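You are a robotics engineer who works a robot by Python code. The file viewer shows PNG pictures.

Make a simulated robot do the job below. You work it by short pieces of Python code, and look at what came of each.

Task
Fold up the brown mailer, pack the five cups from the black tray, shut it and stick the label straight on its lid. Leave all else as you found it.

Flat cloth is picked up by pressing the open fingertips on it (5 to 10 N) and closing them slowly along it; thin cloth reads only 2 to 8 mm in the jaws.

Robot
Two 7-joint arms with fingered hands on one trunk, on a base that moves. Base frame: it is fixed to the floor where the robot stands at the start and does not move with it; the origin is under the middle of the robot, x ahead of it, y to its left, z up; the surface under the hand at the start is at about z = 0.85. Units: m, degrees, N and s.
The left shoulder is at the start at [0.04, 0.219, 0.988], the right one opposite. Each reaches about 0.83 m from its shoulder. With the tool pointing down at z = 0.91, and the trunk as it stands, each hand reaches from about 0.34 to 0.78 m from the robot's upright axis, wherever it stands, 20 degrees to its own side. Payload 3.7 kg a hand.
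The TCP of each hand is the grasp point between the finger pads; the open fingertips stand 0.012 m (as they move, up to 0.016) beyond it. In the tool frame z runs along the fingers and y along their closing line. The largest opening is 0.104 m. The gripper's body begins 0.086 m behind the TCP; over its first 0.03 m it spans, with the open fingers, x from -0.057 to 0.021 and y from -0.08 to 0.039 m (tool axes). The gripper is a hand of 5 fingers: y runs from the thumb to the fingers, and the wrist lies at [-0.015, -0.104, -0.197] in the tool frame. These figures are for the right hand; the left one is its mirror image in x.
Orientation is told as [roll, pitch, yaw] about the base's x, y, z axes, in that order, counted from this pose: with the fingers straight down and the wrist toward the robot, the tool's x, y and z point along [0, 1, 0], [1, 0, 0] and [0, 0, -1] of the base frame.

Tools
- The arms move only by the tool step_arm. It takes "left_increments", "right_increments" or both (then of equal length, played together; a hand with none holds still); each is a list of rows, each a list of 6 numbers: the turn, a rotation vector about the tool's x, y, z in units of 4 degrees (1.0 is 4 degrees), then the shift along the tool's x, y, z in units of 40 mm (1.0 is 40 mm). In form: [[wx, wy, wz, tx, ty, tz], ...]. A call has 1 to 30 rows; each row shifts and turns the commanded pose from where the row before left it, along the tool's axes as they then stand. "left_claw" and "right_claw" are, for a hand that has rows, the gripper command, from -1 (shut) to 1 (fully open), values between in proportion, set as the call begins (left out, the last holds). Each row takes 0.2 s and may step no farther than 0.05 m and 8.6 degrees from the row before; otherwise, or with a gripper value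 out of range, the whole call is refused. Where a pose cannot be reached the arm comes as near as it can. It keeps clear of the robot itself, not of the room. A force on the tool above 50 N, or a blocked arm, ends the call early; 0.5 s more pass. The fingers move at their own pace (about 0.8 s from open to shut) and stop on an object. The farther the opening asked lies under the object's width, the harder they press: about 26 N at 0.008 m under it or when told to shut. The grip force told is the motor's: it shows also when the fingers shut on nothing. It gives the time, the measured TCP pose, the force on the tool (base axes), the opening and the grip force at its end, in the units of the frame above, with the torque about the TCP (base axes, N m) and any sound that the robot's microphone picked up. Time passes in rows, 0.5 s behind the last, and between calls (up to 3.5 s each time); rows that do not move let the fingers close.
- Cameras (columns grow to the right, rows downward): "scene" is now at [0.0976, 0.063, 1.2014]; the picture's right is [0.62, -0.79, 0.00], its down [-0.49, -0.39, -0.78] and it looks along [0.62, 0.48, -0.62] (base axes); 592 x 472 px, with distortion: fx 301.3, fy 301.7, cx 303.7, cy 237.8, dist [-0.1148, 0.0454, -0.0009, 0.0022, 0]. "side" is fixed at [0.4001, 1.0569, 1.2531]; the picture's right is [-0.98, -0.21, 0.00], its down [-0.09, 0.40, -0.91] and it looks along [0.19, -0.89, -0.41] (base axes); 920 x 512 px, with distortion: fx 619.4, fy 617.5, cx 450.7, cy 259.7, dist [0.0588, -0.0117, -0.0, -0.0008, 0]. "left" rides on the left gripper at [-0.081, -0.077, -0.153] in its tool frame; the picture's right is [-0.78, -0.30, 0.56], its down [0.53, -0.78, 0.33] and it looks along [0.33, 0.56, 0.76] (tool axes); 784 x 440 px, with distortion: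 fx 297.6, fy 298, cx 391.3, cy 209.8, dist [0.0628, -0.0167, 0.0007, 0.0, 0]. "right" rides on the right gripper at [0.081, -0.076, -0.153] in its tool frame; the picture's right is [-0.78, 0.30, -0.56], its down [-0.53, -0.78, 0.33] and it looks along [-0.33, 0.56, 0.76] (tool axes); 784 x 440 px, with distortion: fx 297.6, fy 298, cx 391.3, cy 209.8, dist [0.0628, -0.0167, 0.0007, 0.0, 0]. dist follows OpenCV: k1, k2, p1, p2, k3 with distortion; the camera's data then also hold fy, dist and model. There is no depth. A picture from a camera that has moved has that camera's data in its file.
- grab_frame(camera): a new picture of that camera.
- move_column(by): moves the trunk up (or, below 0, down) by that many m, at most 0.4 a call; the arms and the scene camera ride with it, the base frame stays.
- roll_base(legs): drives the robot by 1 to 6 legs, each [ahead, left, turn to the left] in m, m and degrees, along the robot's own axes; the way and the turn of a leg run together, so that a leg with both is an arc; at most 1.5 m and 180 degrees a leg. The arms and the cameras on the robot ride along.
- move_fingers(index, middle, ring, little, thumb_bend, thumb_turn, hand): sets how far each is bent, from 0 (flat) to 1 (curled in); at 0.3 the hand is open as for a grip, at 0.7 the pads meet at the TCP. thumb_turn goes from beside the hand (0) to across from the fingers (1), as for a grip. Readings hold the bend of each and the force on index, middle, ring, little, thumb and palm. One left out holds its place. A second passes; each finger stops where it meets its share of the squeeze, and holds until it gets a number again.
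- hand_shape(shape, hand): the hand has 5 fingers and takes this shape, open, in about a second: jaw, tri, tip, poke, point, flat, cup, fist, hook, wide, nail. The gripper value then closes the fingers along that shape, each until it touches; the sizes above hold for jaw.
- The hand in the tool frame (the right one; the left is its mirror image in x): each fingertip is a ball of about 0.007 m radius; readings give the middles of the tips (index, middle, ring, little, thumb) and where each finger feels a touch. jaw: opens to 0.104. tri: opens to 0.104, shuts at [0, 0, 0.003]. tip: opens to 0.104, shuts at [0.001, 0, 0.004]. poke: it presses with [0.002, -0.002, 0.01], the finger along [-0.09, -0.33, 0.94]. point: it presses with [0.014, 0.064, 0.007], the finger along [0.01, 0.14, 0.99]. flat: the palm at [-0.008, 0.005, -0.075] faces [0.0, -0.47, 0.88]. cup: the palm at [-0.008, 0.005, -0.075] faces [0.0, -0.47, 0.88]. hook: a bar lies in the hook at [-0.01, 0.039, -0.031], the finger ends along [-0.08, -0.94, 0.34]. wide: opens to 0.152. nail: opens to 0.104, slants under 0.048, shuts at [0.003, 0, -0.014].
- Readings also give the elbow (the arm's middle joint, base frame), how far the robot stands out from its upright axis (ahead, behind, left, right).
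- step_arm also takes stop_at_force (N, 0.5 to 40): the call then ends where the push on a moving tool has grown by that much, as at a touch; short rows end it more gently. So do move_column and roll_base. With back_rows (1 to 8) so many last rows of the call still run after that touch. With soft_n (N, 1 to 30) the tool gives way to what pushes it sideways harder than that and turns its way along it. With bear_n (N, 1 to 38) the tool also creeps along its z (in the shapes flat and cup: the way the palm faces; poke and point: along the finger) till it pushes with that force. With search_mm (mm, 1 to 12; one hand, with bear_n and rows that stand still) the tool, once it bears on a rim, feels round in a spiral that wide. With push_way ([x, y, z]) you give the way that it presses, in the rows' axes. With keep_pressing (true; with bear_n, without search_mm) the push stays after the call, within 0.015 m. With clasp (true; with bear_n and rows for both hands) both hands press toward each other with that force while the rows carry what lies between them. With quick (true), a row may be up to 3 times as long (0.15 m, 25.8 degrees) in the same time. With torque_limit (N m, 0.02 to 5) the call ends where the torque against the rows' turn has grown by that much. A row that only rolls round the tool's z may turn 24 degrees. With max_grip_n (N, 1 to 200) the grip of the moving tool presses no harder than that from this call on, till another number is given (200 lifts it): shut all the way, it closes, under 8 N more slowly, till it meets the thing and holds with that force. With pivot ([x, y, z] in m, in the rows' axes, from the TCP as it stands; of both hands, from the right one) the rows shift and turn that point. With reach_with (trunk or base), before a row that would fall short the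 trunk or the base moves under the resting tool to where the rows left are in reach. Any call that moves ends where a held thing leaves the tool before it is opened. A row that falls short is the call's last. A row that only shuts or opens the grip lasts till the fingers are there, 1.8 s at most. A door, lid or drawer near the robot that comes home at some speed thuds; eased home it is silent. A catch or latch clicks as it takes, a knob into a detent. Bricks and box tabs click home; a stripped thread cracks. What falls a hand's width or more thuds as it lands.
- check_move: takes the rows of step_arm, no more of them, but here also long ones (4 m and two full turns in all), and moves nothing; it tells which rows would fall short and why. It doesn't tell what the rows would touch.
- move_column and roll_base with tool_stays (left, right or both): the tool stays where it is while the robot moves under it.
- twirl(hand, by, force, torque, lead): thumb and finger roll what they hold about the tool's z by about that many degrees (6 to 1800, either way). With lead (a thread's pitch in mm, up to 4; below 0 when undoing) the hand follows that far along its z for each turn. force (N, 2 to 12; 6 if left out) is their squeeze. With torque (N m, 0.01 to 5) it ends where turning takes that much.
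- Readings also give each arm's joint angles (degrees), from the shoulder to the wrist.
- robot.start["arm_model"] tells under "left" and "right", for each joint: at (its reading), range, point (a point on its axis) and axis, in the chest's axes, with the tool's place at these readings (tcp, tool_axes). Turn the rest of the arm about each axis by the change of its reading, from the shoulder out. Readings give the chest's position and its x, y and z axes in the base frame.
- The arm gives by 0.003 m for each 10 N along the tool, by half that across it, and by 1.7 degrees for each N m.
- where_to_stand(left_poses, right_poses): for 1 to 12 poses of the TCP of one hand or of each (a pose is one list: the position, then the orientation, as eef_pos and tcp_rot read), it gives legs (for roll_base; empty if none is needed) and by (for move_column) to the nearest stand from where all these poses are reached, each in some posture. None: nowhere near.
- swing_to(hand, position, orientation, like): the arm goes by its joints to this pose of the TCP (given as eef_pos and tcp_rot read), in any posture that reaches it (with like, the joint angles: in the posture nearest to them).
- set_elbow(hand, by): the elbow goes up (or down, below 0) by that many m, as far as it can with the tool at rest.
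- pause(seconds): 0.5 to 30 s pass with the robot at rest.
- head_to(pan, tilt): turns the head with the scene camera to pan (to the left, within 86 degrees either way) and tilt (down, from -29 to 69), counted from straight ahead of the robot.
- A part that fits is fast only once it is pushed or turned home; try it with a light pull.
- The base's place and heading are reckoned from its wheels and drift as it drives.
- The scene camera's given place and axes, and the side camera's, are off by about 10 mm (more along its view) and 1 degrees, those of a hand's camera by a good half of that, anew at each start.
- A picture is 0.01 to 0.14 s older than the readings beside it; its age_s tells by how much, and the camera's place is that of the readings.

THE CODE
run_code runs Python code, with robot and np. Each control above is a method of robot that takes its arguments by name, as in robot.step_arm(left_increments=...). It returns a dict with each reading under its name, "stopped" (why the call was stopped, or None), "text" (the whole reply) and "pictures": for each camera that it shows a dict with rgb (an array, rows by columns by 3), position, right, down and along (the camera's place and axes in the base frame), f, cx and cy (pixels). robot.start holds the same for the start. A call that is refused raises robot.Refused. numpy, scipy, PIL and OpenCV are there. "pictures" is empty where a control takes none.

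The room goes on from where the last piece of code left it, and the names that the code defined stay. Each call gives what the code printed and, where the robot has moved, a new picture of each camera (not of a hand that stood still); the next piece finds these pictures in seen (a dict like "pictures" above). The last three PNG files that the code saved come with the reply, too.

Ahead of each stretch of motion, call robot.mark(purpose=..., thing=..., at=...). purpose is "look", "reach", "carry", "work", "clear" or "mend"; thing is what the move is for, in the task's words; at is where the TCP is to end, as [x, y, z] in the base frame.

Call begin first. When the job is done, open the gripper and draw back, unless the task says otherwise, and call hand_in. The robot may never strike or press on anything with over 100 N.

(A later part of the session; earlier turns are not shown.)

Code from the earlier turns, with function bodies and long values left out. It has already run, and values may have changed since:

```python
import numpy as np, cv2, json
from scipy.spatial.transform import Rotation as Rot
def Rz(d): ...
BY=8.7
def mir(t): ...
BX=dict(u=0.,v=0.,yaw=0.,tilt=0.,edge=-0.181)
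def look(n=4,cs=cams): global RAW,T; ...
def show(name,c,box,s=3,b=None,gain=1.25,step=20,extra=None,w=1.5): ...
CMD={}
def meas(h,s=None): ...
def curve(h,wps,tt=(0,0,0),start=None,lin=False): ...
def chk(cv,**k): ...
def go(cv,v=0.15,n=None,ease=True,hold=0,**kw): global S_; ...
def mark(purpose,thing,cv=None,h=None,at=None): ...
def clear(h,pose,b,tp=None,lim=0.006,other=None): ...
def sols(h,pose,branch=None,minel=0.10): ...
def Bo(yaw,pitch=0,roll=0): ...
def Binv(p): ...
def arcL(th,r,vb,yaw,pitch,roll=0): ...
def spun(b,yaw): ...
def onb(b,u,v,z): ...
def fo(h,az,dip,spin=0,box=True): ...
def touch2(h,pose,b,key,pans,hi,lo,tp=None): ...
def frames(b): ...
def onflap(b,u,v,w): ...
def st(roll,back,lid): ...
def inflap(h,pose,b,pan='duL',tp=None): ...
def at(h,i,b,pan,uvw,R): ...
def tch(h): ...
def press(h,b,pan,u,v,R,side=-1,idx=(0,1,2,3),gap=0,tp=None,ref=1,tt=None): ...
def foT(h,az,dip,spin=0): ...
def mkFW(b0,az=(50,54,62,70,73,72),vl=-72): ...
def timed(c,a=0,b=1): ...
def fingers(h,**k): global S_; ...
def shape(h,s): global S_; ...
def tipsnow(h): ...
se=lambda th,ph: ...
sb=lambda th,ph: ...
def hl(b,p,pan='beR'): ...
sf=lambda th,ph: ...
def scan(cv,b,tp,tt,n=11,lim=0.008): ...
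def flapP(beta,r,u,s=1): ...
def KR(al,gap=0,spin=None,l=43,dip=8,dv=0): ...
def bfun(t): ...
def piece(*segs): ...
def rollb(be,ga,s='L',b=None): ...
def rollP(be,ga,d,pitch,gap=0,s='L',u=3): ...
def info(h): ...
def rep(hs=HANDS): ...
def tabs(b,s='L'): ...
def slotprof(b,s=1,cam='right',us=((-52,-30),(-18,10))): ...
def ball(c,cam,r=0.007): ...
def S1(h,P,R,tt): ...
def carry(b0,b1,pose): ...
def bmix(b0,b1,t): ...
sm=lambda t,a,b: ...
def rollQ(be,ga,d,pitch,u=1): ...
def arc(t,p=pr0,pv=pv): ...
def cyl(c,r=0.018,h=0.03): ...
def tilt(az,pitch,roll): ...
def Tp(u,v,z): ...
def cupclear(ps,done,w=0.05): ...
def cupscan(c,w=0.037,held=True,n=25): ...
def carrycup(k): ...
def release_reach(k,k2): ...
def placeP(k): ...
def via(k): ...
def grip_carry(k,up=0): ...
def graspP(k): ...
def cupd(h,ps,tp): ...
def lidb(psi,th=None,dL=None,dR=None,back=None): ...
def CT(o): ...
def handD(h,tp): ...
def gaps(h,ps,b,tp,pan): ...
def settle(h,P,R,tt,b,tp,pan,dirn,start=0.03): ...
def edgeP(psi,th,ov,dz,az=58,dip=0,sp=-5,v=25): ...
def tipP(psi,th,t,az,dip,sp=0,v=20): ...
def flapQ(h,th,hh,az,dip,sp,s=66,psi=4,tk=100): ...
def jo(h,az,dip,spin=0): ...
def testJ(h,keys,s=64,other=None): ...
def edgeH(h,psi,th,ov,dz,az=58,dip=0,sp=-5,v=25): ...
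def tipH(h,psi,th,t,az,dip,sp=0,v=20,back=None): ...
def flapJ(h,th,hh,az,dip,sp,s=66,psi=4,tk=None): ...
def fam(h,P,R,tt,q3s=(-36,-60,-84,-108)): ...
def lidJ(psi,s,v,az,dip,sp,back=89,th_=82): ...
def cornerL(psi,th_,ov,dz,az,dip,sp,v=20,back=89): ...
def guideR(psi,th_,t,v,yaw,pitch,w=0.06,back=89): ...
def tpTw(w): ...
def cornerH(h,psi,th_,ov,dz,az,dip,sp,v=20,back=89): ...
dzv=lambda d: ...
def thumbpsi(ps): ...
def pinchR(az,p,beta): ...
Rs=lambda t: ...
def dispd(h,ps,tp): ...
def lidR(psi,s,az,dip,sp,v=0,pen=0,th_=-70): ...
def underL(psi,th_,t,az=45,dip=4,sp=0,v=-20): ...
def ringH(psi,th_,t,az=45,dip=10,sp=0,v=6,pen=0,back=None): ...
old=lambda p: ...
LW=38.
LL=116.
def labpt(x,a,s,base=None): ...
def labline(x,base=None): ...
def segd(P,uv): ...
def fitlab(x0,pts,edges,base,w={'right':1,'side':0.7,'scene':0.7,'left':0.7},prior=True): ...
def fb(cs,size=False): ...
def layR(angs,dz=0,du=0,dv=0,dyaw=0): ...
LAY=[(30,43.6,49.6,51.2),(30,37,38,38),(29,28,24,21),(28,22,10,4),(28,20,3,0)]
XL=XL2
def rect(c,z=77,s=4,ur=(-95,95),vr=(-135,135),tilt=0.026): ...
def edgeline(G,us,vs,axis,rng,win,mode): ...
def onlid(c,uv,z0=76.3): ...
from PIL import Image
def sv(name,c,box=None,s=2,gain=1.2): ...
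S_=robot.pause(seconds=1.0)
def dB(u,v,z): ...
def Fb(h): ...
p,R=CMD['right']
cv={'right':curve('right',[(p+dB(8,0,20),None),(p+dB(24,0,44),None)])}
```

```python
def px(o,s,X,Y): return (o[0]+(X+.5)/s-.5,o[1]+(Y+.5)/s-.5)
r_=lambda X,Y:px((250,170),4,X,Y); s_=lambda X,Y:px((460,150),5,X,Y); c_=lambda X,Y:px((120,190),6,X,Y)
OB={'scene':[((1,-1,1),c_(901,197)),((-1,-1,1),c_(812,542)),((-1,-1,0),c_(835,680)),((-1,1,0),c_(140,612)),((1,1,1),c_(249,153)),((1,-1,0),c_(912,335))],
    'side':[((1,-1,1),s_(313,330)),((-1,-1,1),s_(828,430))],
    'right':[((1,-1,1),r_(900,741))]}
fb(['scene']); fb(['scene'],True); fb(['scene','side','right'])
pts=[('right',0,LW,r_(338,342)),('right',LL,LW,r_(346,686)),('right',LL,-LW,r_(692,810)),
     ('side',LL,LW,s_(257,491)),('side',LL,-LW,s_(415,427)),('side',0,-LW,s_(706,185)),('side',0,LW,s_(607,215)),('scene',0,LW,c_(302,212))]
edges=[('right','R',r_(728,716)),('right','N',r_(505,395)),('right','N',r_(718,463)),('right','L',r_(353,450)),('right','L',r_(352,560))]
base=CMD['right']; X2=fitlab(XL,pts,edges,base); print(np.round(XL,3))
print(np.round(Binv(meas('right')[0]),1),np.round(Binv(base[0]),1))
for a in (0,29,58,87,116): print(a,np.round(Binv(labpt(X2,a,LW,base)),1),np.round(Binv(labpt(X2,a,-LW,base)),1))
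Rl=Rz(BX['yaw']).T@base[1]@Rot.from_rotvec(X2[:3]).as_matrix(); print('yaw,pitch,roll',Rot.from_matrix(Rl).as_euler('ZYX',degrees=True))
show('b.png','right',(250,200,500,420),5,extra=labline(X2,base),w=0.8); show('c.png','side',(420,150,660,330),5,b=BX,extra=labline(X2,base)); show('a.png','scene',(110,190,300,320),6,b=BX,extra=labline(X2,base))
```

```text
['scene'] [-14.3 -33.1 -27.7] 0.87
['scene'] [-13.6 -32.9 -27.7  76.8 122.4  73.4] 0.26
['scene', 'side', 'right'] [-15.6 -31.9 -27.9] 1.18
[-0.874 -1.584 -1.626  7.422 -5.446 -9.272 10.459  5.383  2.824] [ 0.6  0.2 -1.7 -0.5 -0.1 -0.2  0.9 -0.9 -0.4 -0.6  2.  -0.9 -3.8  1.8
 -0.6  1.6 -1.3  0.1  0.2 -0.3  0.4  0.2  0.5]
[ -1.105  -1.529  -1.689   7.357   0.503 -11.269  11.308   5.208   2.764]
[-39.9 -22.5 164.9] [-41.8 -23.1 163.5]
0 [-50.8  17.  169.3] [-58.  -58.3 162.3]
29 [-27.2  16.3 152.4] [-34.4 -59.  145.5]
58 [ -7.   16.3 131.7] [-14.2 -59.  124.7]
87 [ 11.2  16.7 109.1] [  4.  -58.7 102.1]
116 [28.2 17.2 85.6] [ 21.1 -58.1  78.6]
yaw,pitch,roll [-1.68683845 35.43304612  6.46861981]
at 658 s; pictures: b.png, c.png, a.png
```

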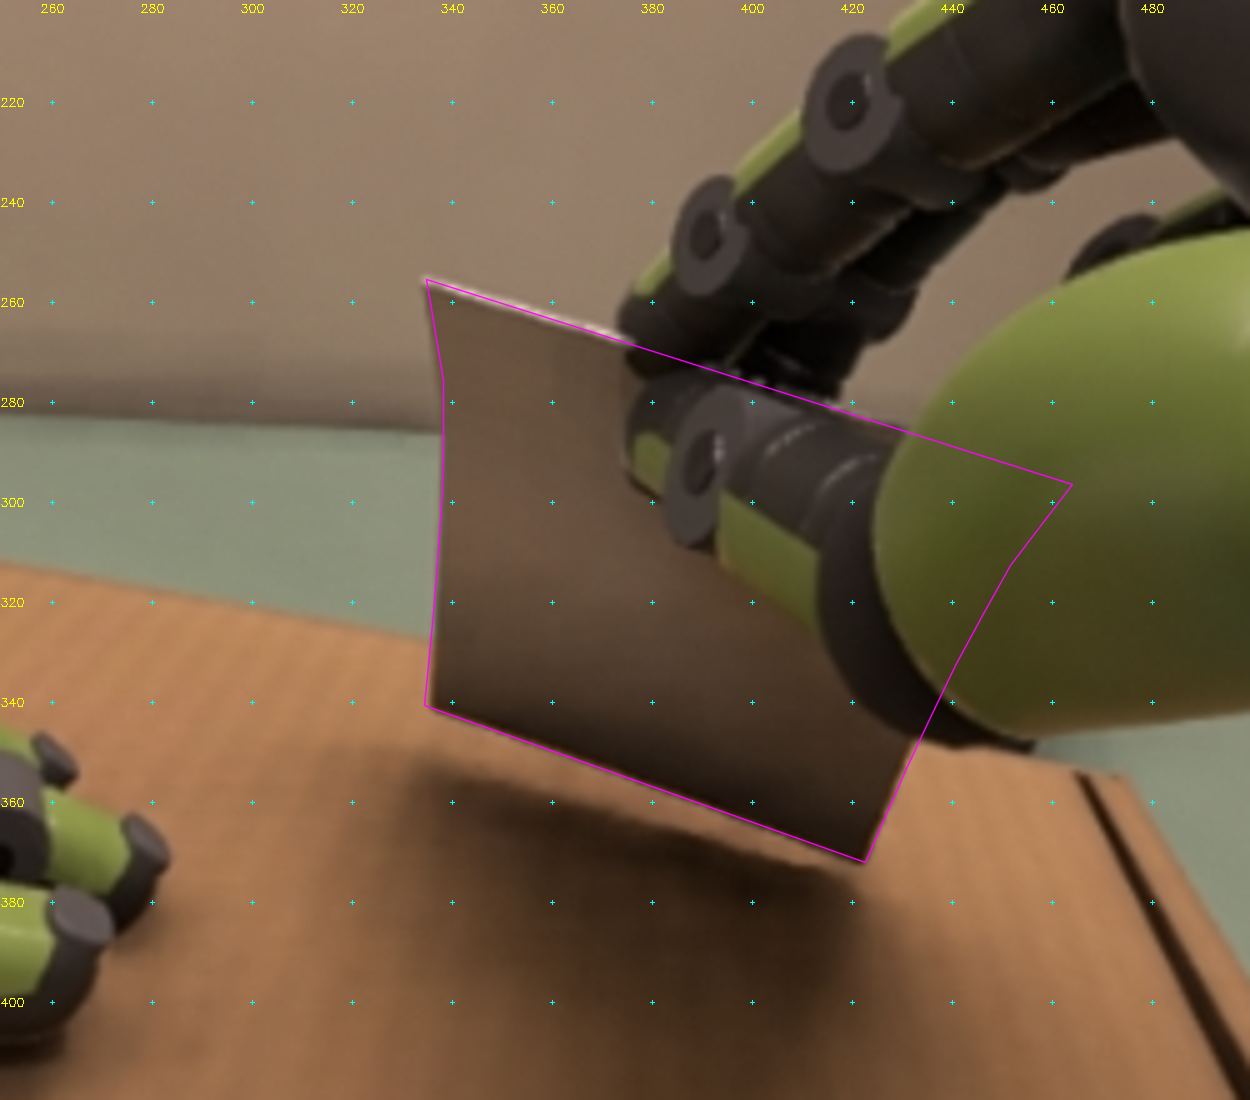

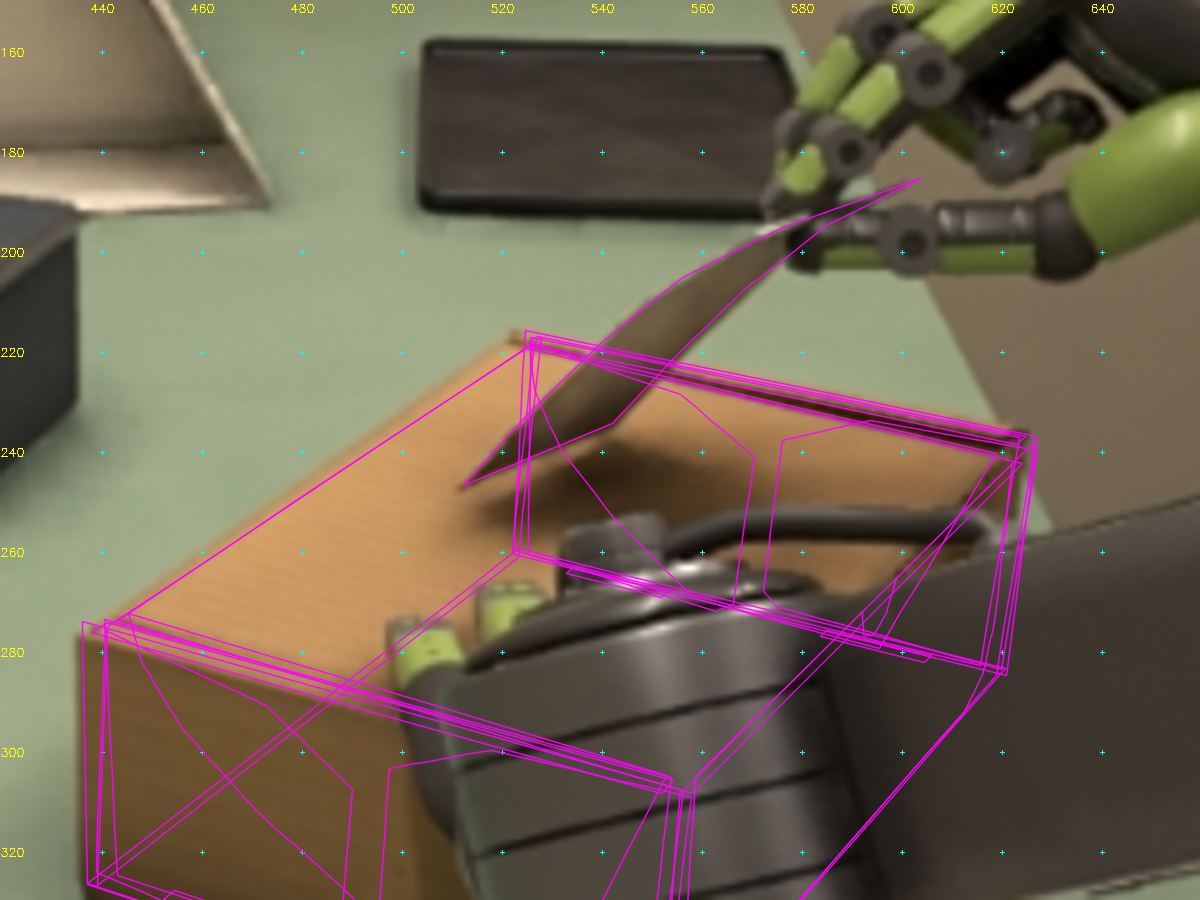

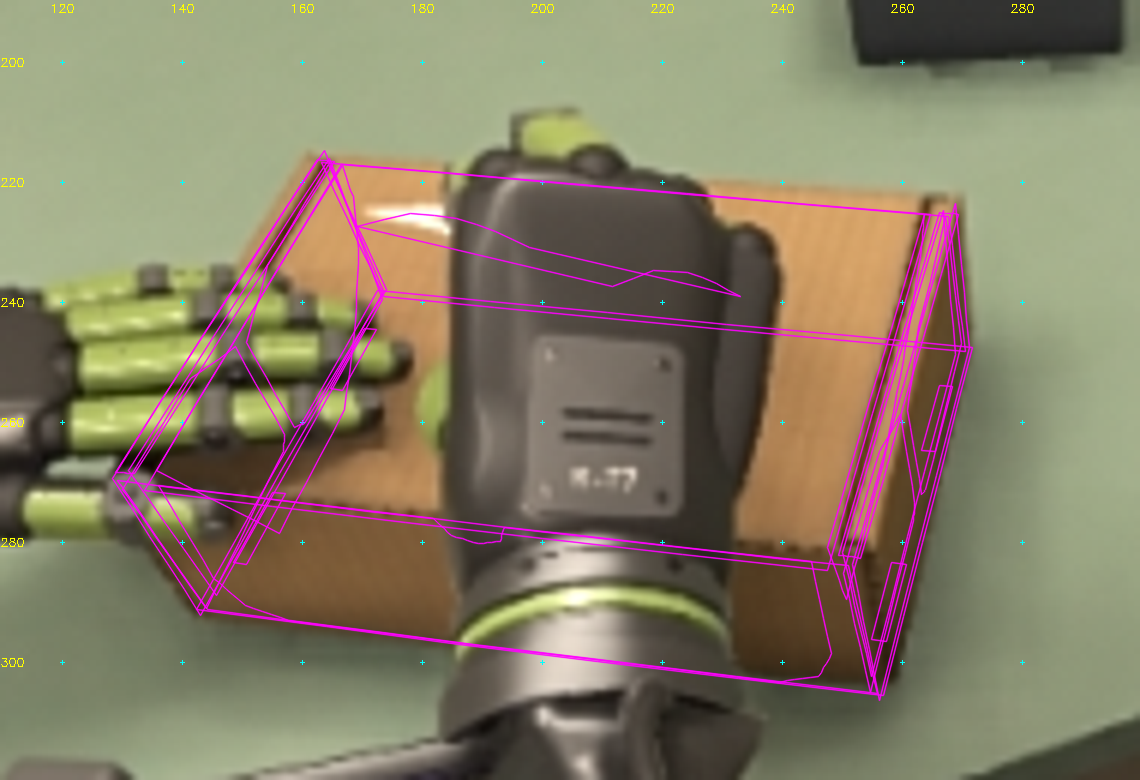

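```python
BX.update(u=-0.0152,v=-0.0322,yaw=-27.8)
XL=X2.copy(); RLab=Rot.from_rotvec(XL[:3]).as_matrix(); OLab=XL[3:6]*1e-3
HANG=(30,41.6,47.5,50.5)
p1,R1=layR(HANG,dz=7)
p,R=CMD['right']
print(np.round(Binv(p)),np.round(Binv(p1)),np.degrees(Rot.from_matrix(R1@R.T).magnitude()))
cv={'right':curve('right',[(p1,R1)])}
for A in [HANG]+LAY[1:]:
    ps=layR(A); s=sols('right',ps,False); print(A,np.round(Binv(ps[0]+ps[1]@np.array([.002,-.0105,.002]))),clear('right',ps,BX,lim=0.012,other=('left',meas('left'),S_['left_fingertips'])),s[0] if s else None)
for t in np.linspace(0,1,5):
    ps=cv['right'][0](t); print(np.round(Binv(labpt(XL,116,LW,ps))),np.round(Binv(labpt(XL,116,-LW,ps))))
chk(cv,v=0.06)
```

```text
[-45. -23. 163.] [-16. -18. 160.] 10.186374224452075
(30, 41.6, 47.5, 50.5) [-20. -16. 143.] {} (np.float64(30.22049043866332), array([ 47.89416026,  21.6530707 , -78.        , 112.50394089,
       -49.52956891, -84.77950956,  97.40458052]), array([-0.3065634 , -0.34293142,  0.95087315]))
(30, 37, 38, 38) [-29. -16. 134.] {} (np.float64(25.843073024452906), array([ 51.15839578,  21.67986221, -84.        , 112.29851402,
       -48.76401257, -89.15692698, 100.87126464]), array([-0.29681273, -0.34270126,  0.96244756]))
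(29, 28, 24, 21) [-40. -16. 116.] {} (np.float64(22.25821985279947), array([ 52.79664375,  20.99870016, -90.        , 110.73845471,
       -50.19121473, -92.74178015, 104.66668624]), array([-0.29189104, -0.33896824,  0.96690374]))
(28, 22, 10, 4) [-45. -16.  98.] {'thb/front': 10, 'thb/lid': 11, 'thbT/lid': 11} (np.float64(23.38251991619819), array([ 49.41476564,  20.40117743, -90.        , 108.37150814,
       -54.4224337 , -91.61748008, 105.65724701]), array([-0.30243078, -0.33587689,  0.95235272]))
(28, 20, 3, 0) [-46. -16.  91.] {'thb/front': 4, 'thbT/front': 7, 'thb/lid': 4, 'thbT/lid': 4, 'thb/tuck': 7, 'thbT/tuck': 8} (np.float64(19.34645578152663), array([ 53.90941035,  19.98926646, -96.        , 107.543469  ,
       -51.51777934, -95.65354422, 109.50500208]), array([-0.2883751 , -0.33369098,  0.9690087 ]))
[26. 15. 86.] [ 17. -60.  79.]
[34. 17. 85.] [ 27. -59.  80.]
[42. 18. 85.] [ 37. -58.  82.]
[50. 20. 85.] [ 48. -56.  83.]
[58. 21. 85.] [ 58. -55.  85.]
rows 4 every row is in reach
right fingertips at the last pose, as now bent (base frame): [[0.433, 0.306, 1.011], [0.435, 0.291, 1.007], [0.376, 0.257, 1.026], [0.373, 0.245, 1.024], [0.429, 0.302, 1.001]]
at 658 s; pictures: scene, side
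```

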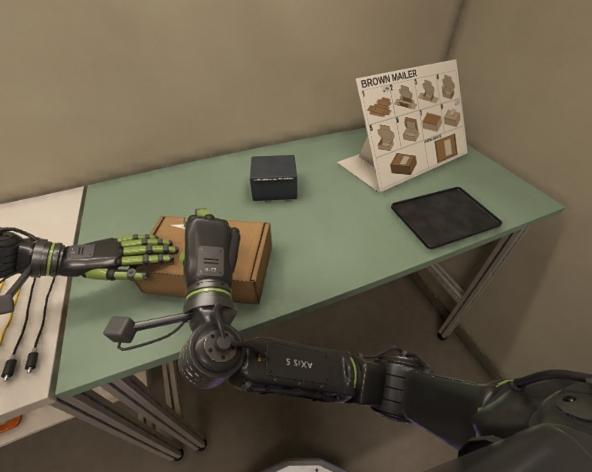

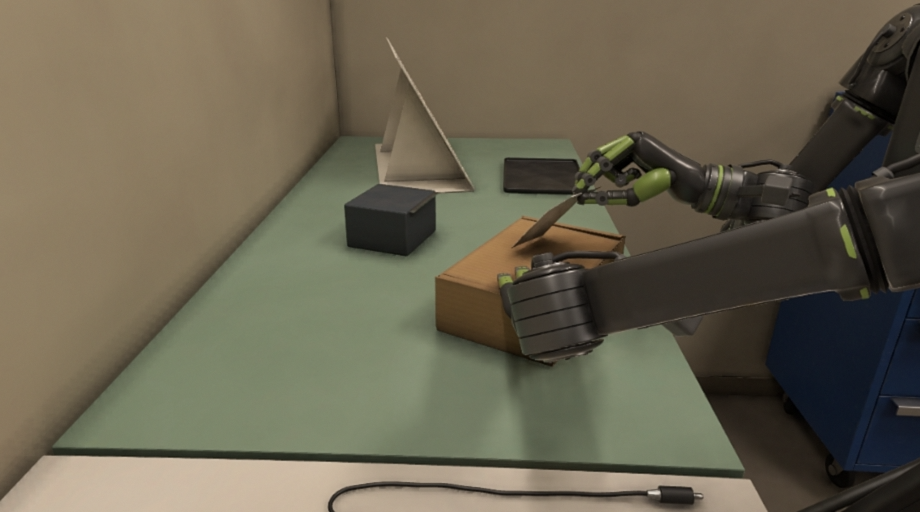

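```python
pm,Rm=cv['right'][0](0.35)
cv={'right':curve('right',[(pm+[0,0,0.003],Rm),(p1,R1)])}
mark('mend','label',cv)
go(cv,v=0.05,hold=2)
print(Fb('right'))
look(4); base=CMD['right']
show('b.png','right',(280,220,500,420),6,extra=labline(XL,base),w=0.8); show('c.png','side',(420,150,660,330),5,extra=labline(XL,base)); show('a.png','scene',(110,190,300,320),6,extra=labline(XL,base))
```

```text
t 659.8 stopped: None {}
  left tcp [-25.4 111.7  21.9] err [ 1.5 -1.3  6.6] 2.6deg F [ 0.6 -0.9 11.8] ff [0.0, 8.2, 3.5, 0.1, 0.1, 0.1] open 0.0 q [90, 32, -123, 57, -4, 62, 76] elb z 0.29
  right tcp [-37.  -39.9 160.8] err [0.8 1.2 0.9] 0.4deg F [0.5 0.2 0.4] ff [8.5, 6.1, 0.1, 0.0, 14.8, 0.0] open 0.0 q [30, 14, -58, 114, -57, -69, 84] elb z 0.04
[0.4 0.4 0.4]
at 660 s; pictures: scene, right, side, b.png, c.png, a.png
```

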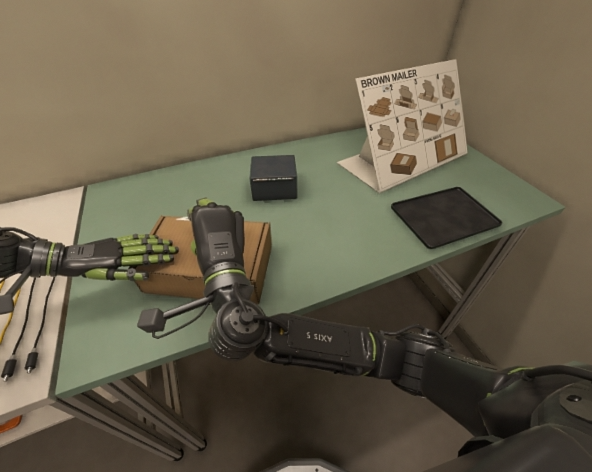

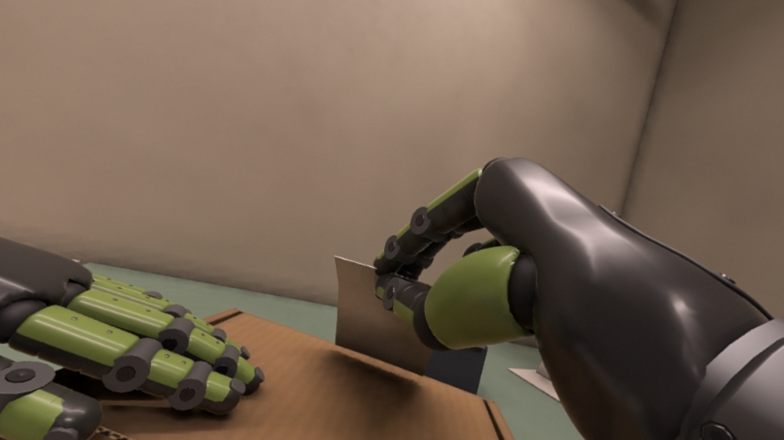

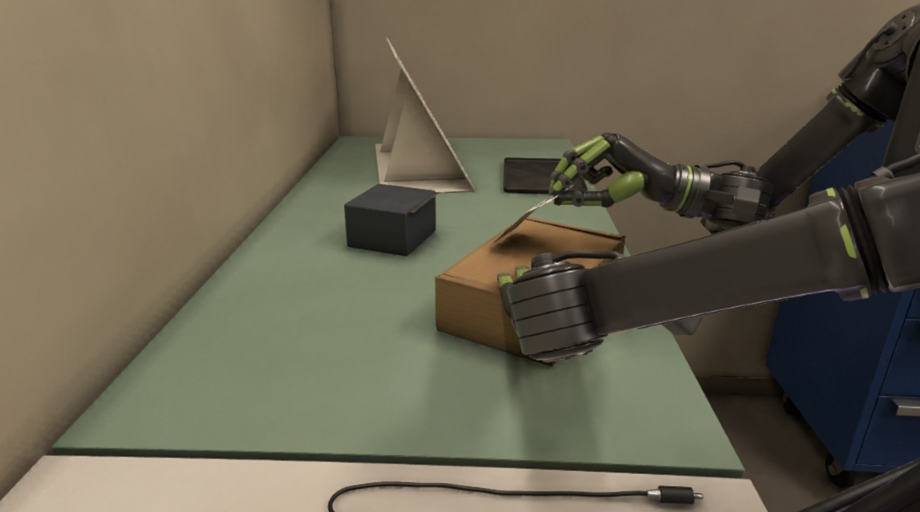

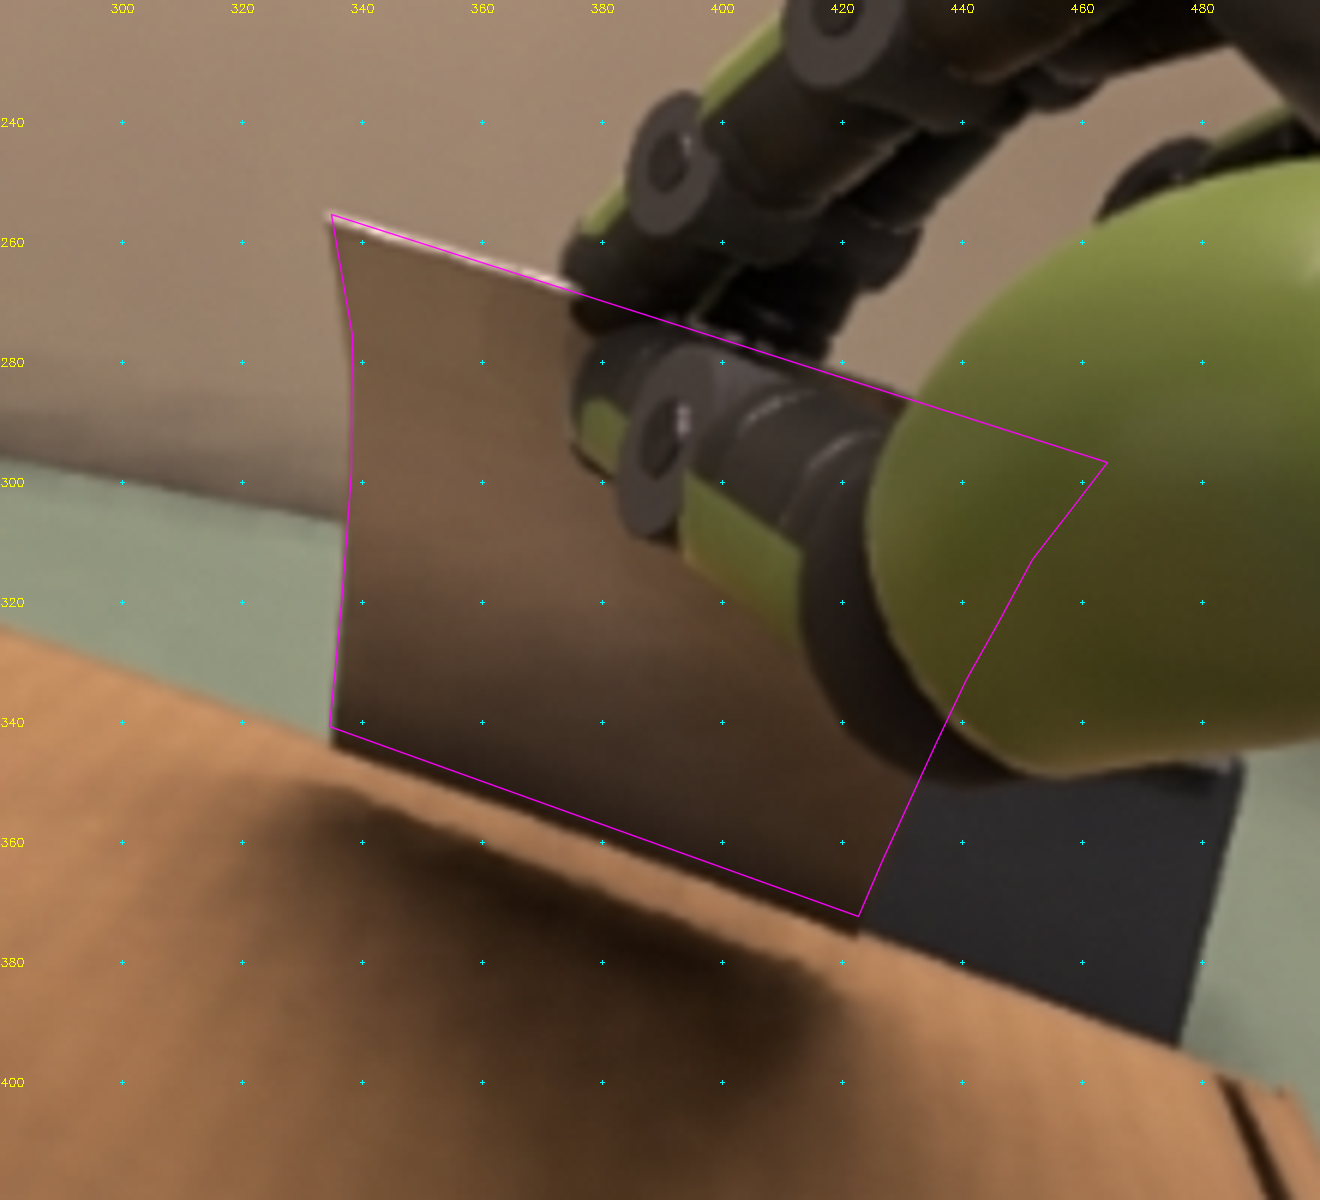

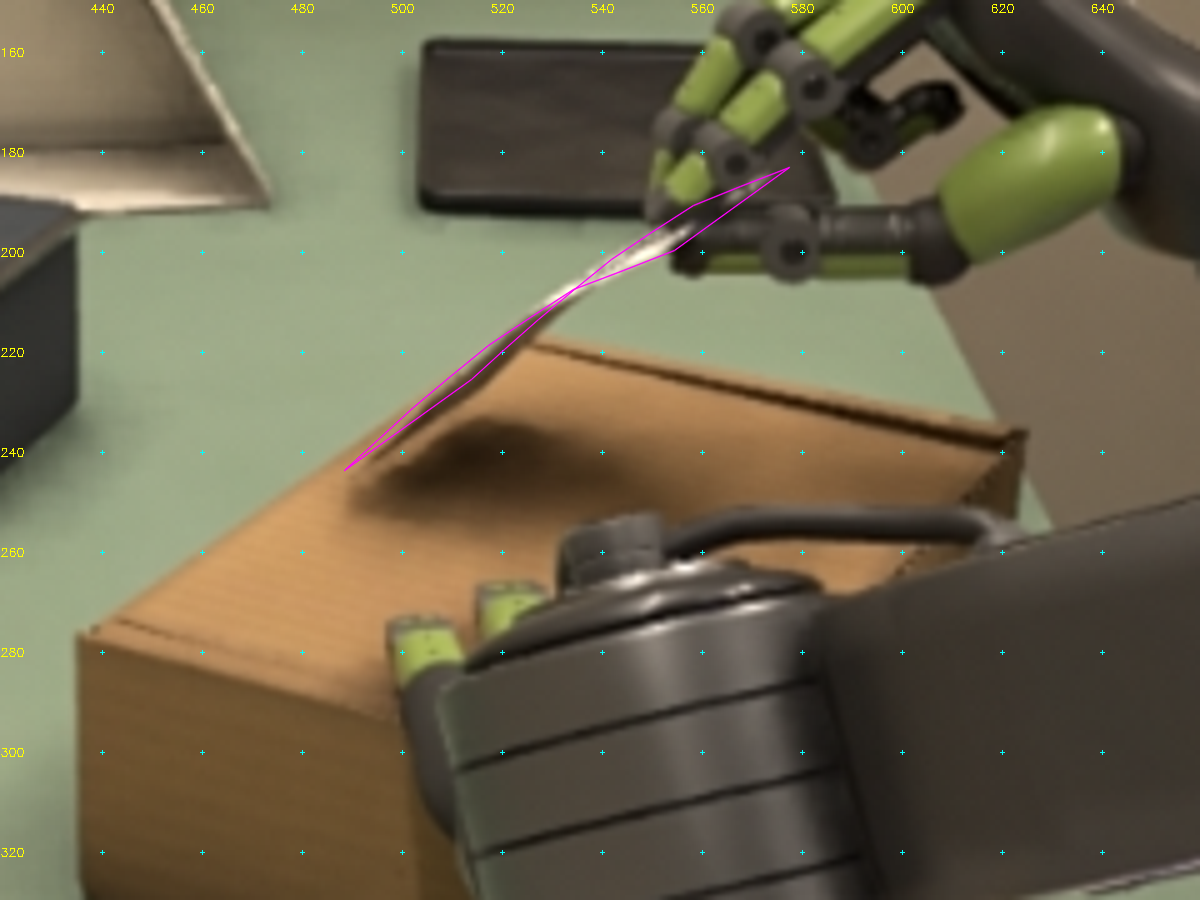

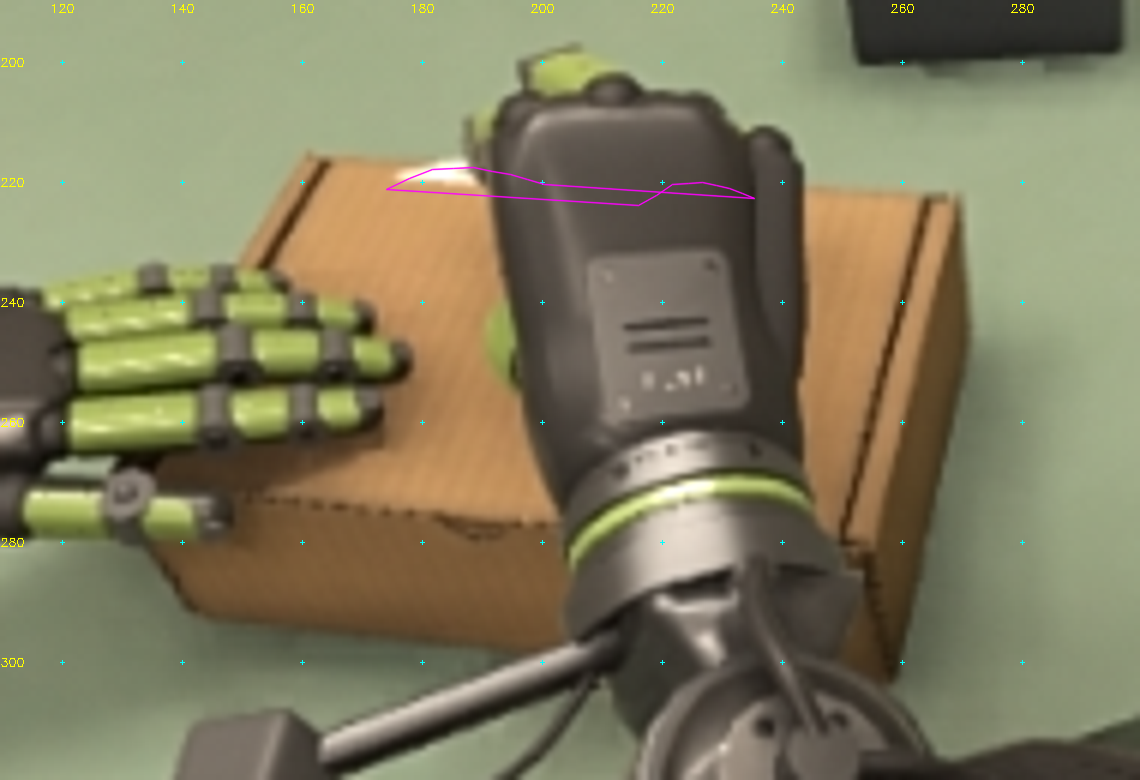

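```python
DY=1.0
wps=[layR((30,42.5,48.5,51),dz=0.5,dyaw=DY)]+[layR(A,dyaw=DY) for A in LAY[1:4]]
cv={'right':curve('right',wps)}
mark('mend','label',cv)
go(cv,v=0.04,hold=2,stop_at_force=5)
print(Fb('right'),Fb('left'))
look(4); base=CMD['right']
def rimg(name,c,**k):
    I,us,vs=rect(c,**k); Image.fromarray(np.clip(I*1.05,0,255).astype(np.uint8)).save(name); return I.mean(2),us,vs
G,us,vs=rimg('a.png','scene')
sv('b.png','right',(250,170,560,420),4,1.3); sv('c.png','side',(430,170,670,330),5,1.1)
```

```text
t 662.9 stopped: None {}
  left tcp [-25.5 111.9  21.7] err [ 1.4 -1.   6.4] 2.6deg F [ 0.8 -0.4 11.9] ff [0.0, 7.7, 3.6, 0.0, 0.0, 0.0] open 0.0 q [90, 32, -123, 57, -4, 62, 76] elb z 0.29
  right tcp [-59.  -29.3 107.7] err [ 1.  -0.1  0.3] 0.5deg F [-1.1 -1.   0.1] ff [11.8, 4.4, 0.0, 0.1, 15.4, 0.0] open 0.0 q [24, 15, -62, 109, -69, -67, 94] elb z 0.02
[-0.5 -1.3  0.1] [ 0.9  0.  11.9]
at 663 s; pictures: scene, right, side, a.png, b.png, c.png
```

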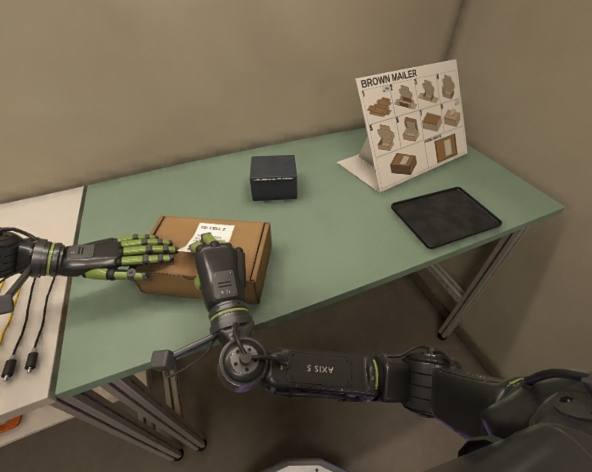

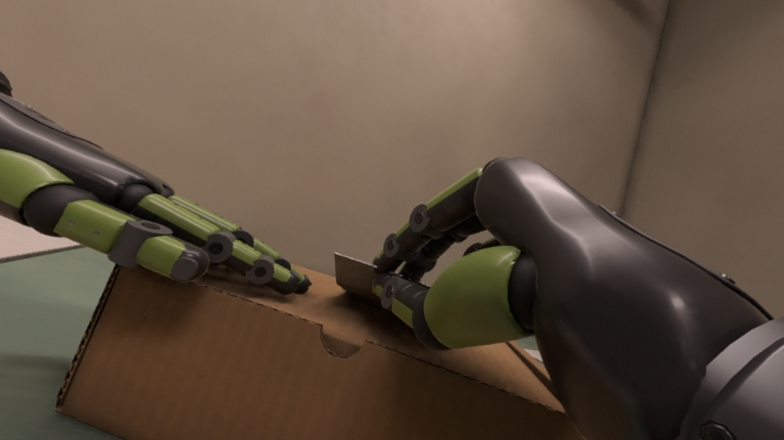

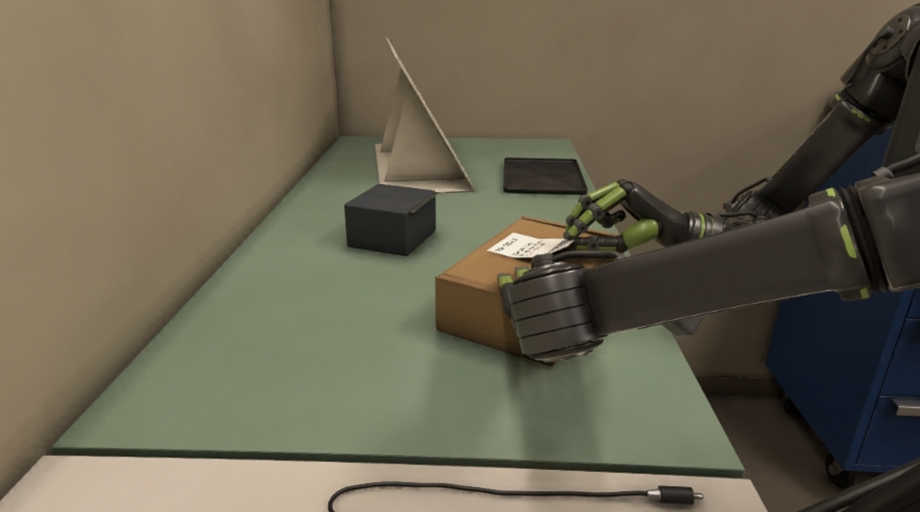

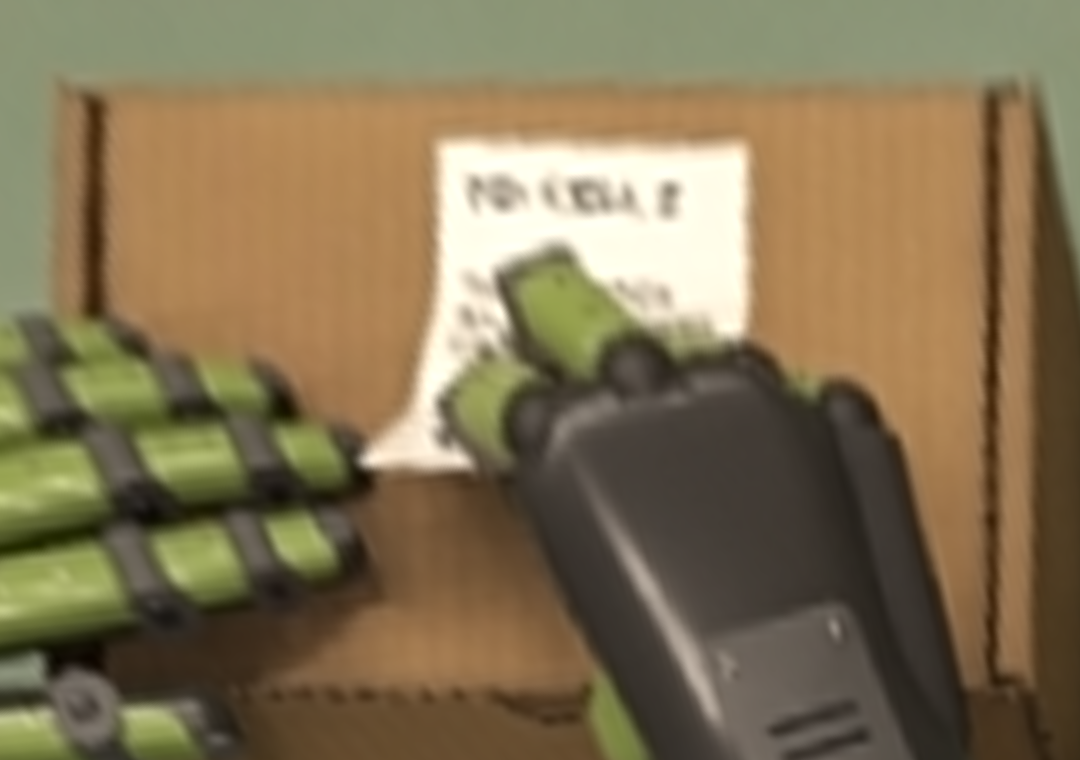

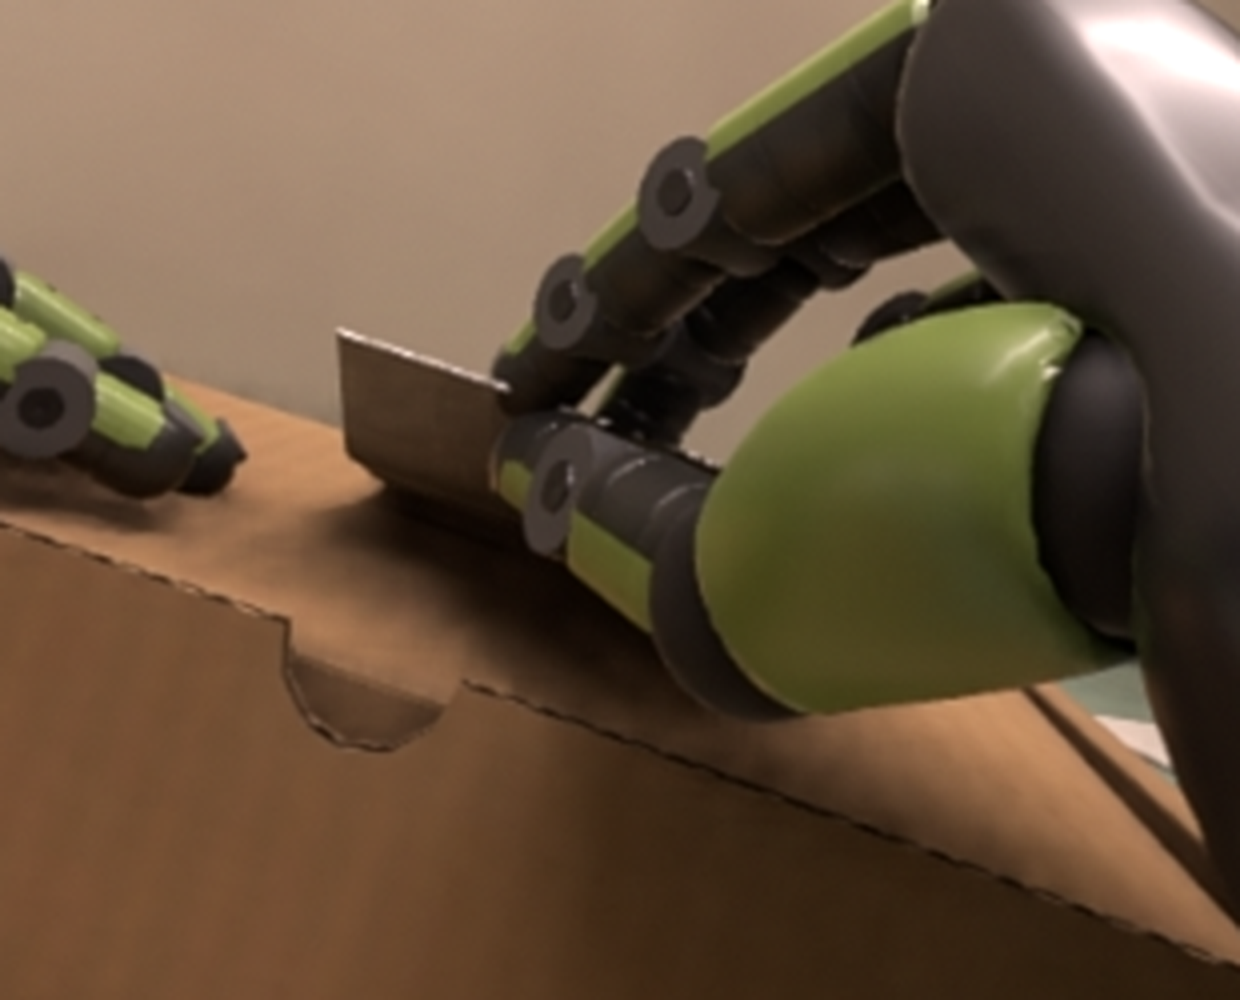

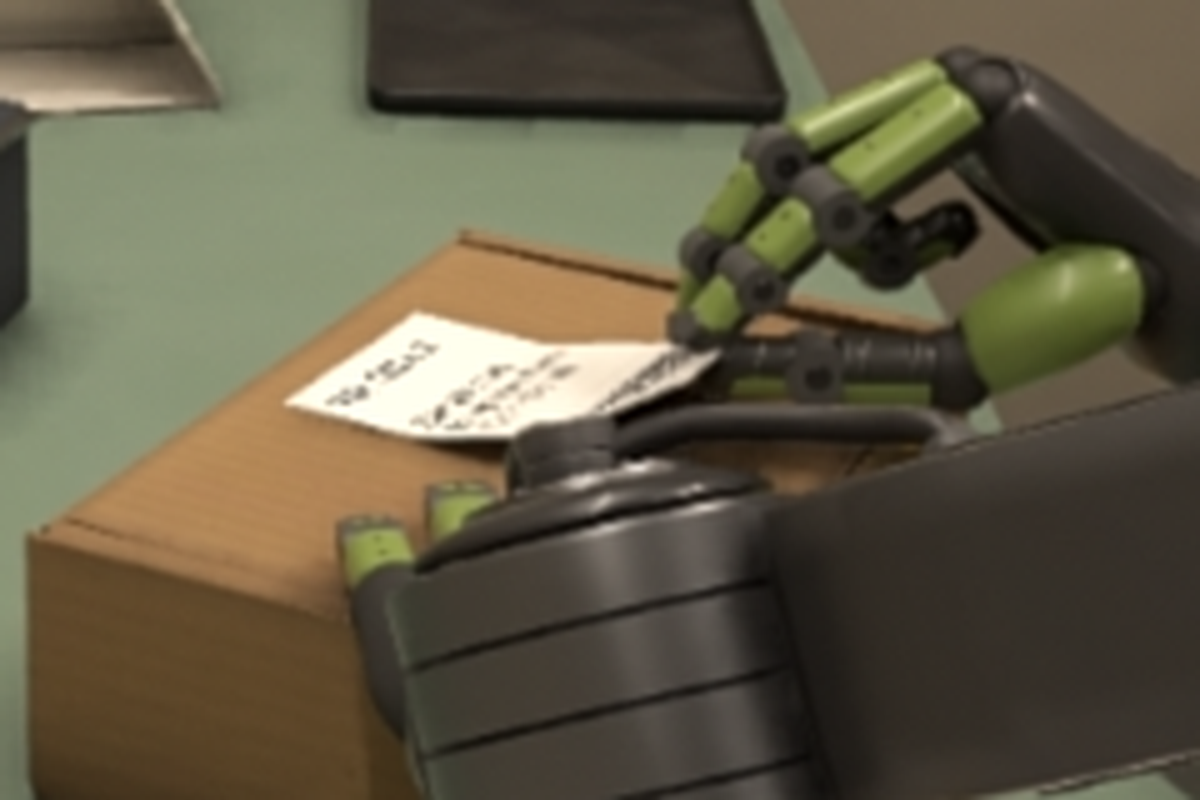

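```python
look(10)
G,us,vs=rimg('a.png','scene')
print('label far',edgeline(G,us,vs,'v',(-48,21),(52,67),'edge'))
print('lid back',edgeline(G[...],us,vs,'v',(-100,100),(68,80),'edge'))
I,_,_=rect('scene'); RG=I[...,0]-I[...,1]
print('lid back (colour)',edgeline(RG,us,vs,'v',(-100,100),(66,82),'edge'))
print('lid right gap',edgeline(G,us,vs,'u',(-60,65),(-119,-107),'dark'),'left gap',edgeline(G,us,vs,'u',(22,66),(106,117),'dark'))
print('label left',edgeline(G,us,vs,'u',(34,57),(20,32),'edge'),'right',edgeline(G,us,vs,'u',(34,57),(-59,-47),'edge'))
print('front',edgeline(G,us,vs,'v',(15,70),(-84,-72),'dark'))
G2,us,vs=rimg('b.png','side'); I,_,_=rect('side'); RG=I[...,0]-I[...,1]
print('side: label far',edgeline(G2,us,vs,'v',(-45,20),(50,68),'edge'),'lid back',edgeline(RG,us,vs,'v',(-100,100),(66,85),'edge'))
```

```text
label far (np.float64(58.8), np.float64(-0.59))
lid back (np.float64(72.5), np.float64(0.38))
lid back (colour) (np.float64(73.5), np.float64(0.05))
lid right gap (np.float64(-112.9), np.float64(-0.11)) left gap (np.float64(111.5), np.float64(-0.37))
label left (np.float64(25.4), np.float64(0.17)) right (np.float64(-51.6), np.float64(-0.28))
front (np.float64(-80.3), np.float64(-2.29))
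side: label far (np.float64(57.3), np.float64(-1.26)) lid back (np.float64(72.2), np.float64(0.01))
at 663 s; pictures: a.png, b.png
```

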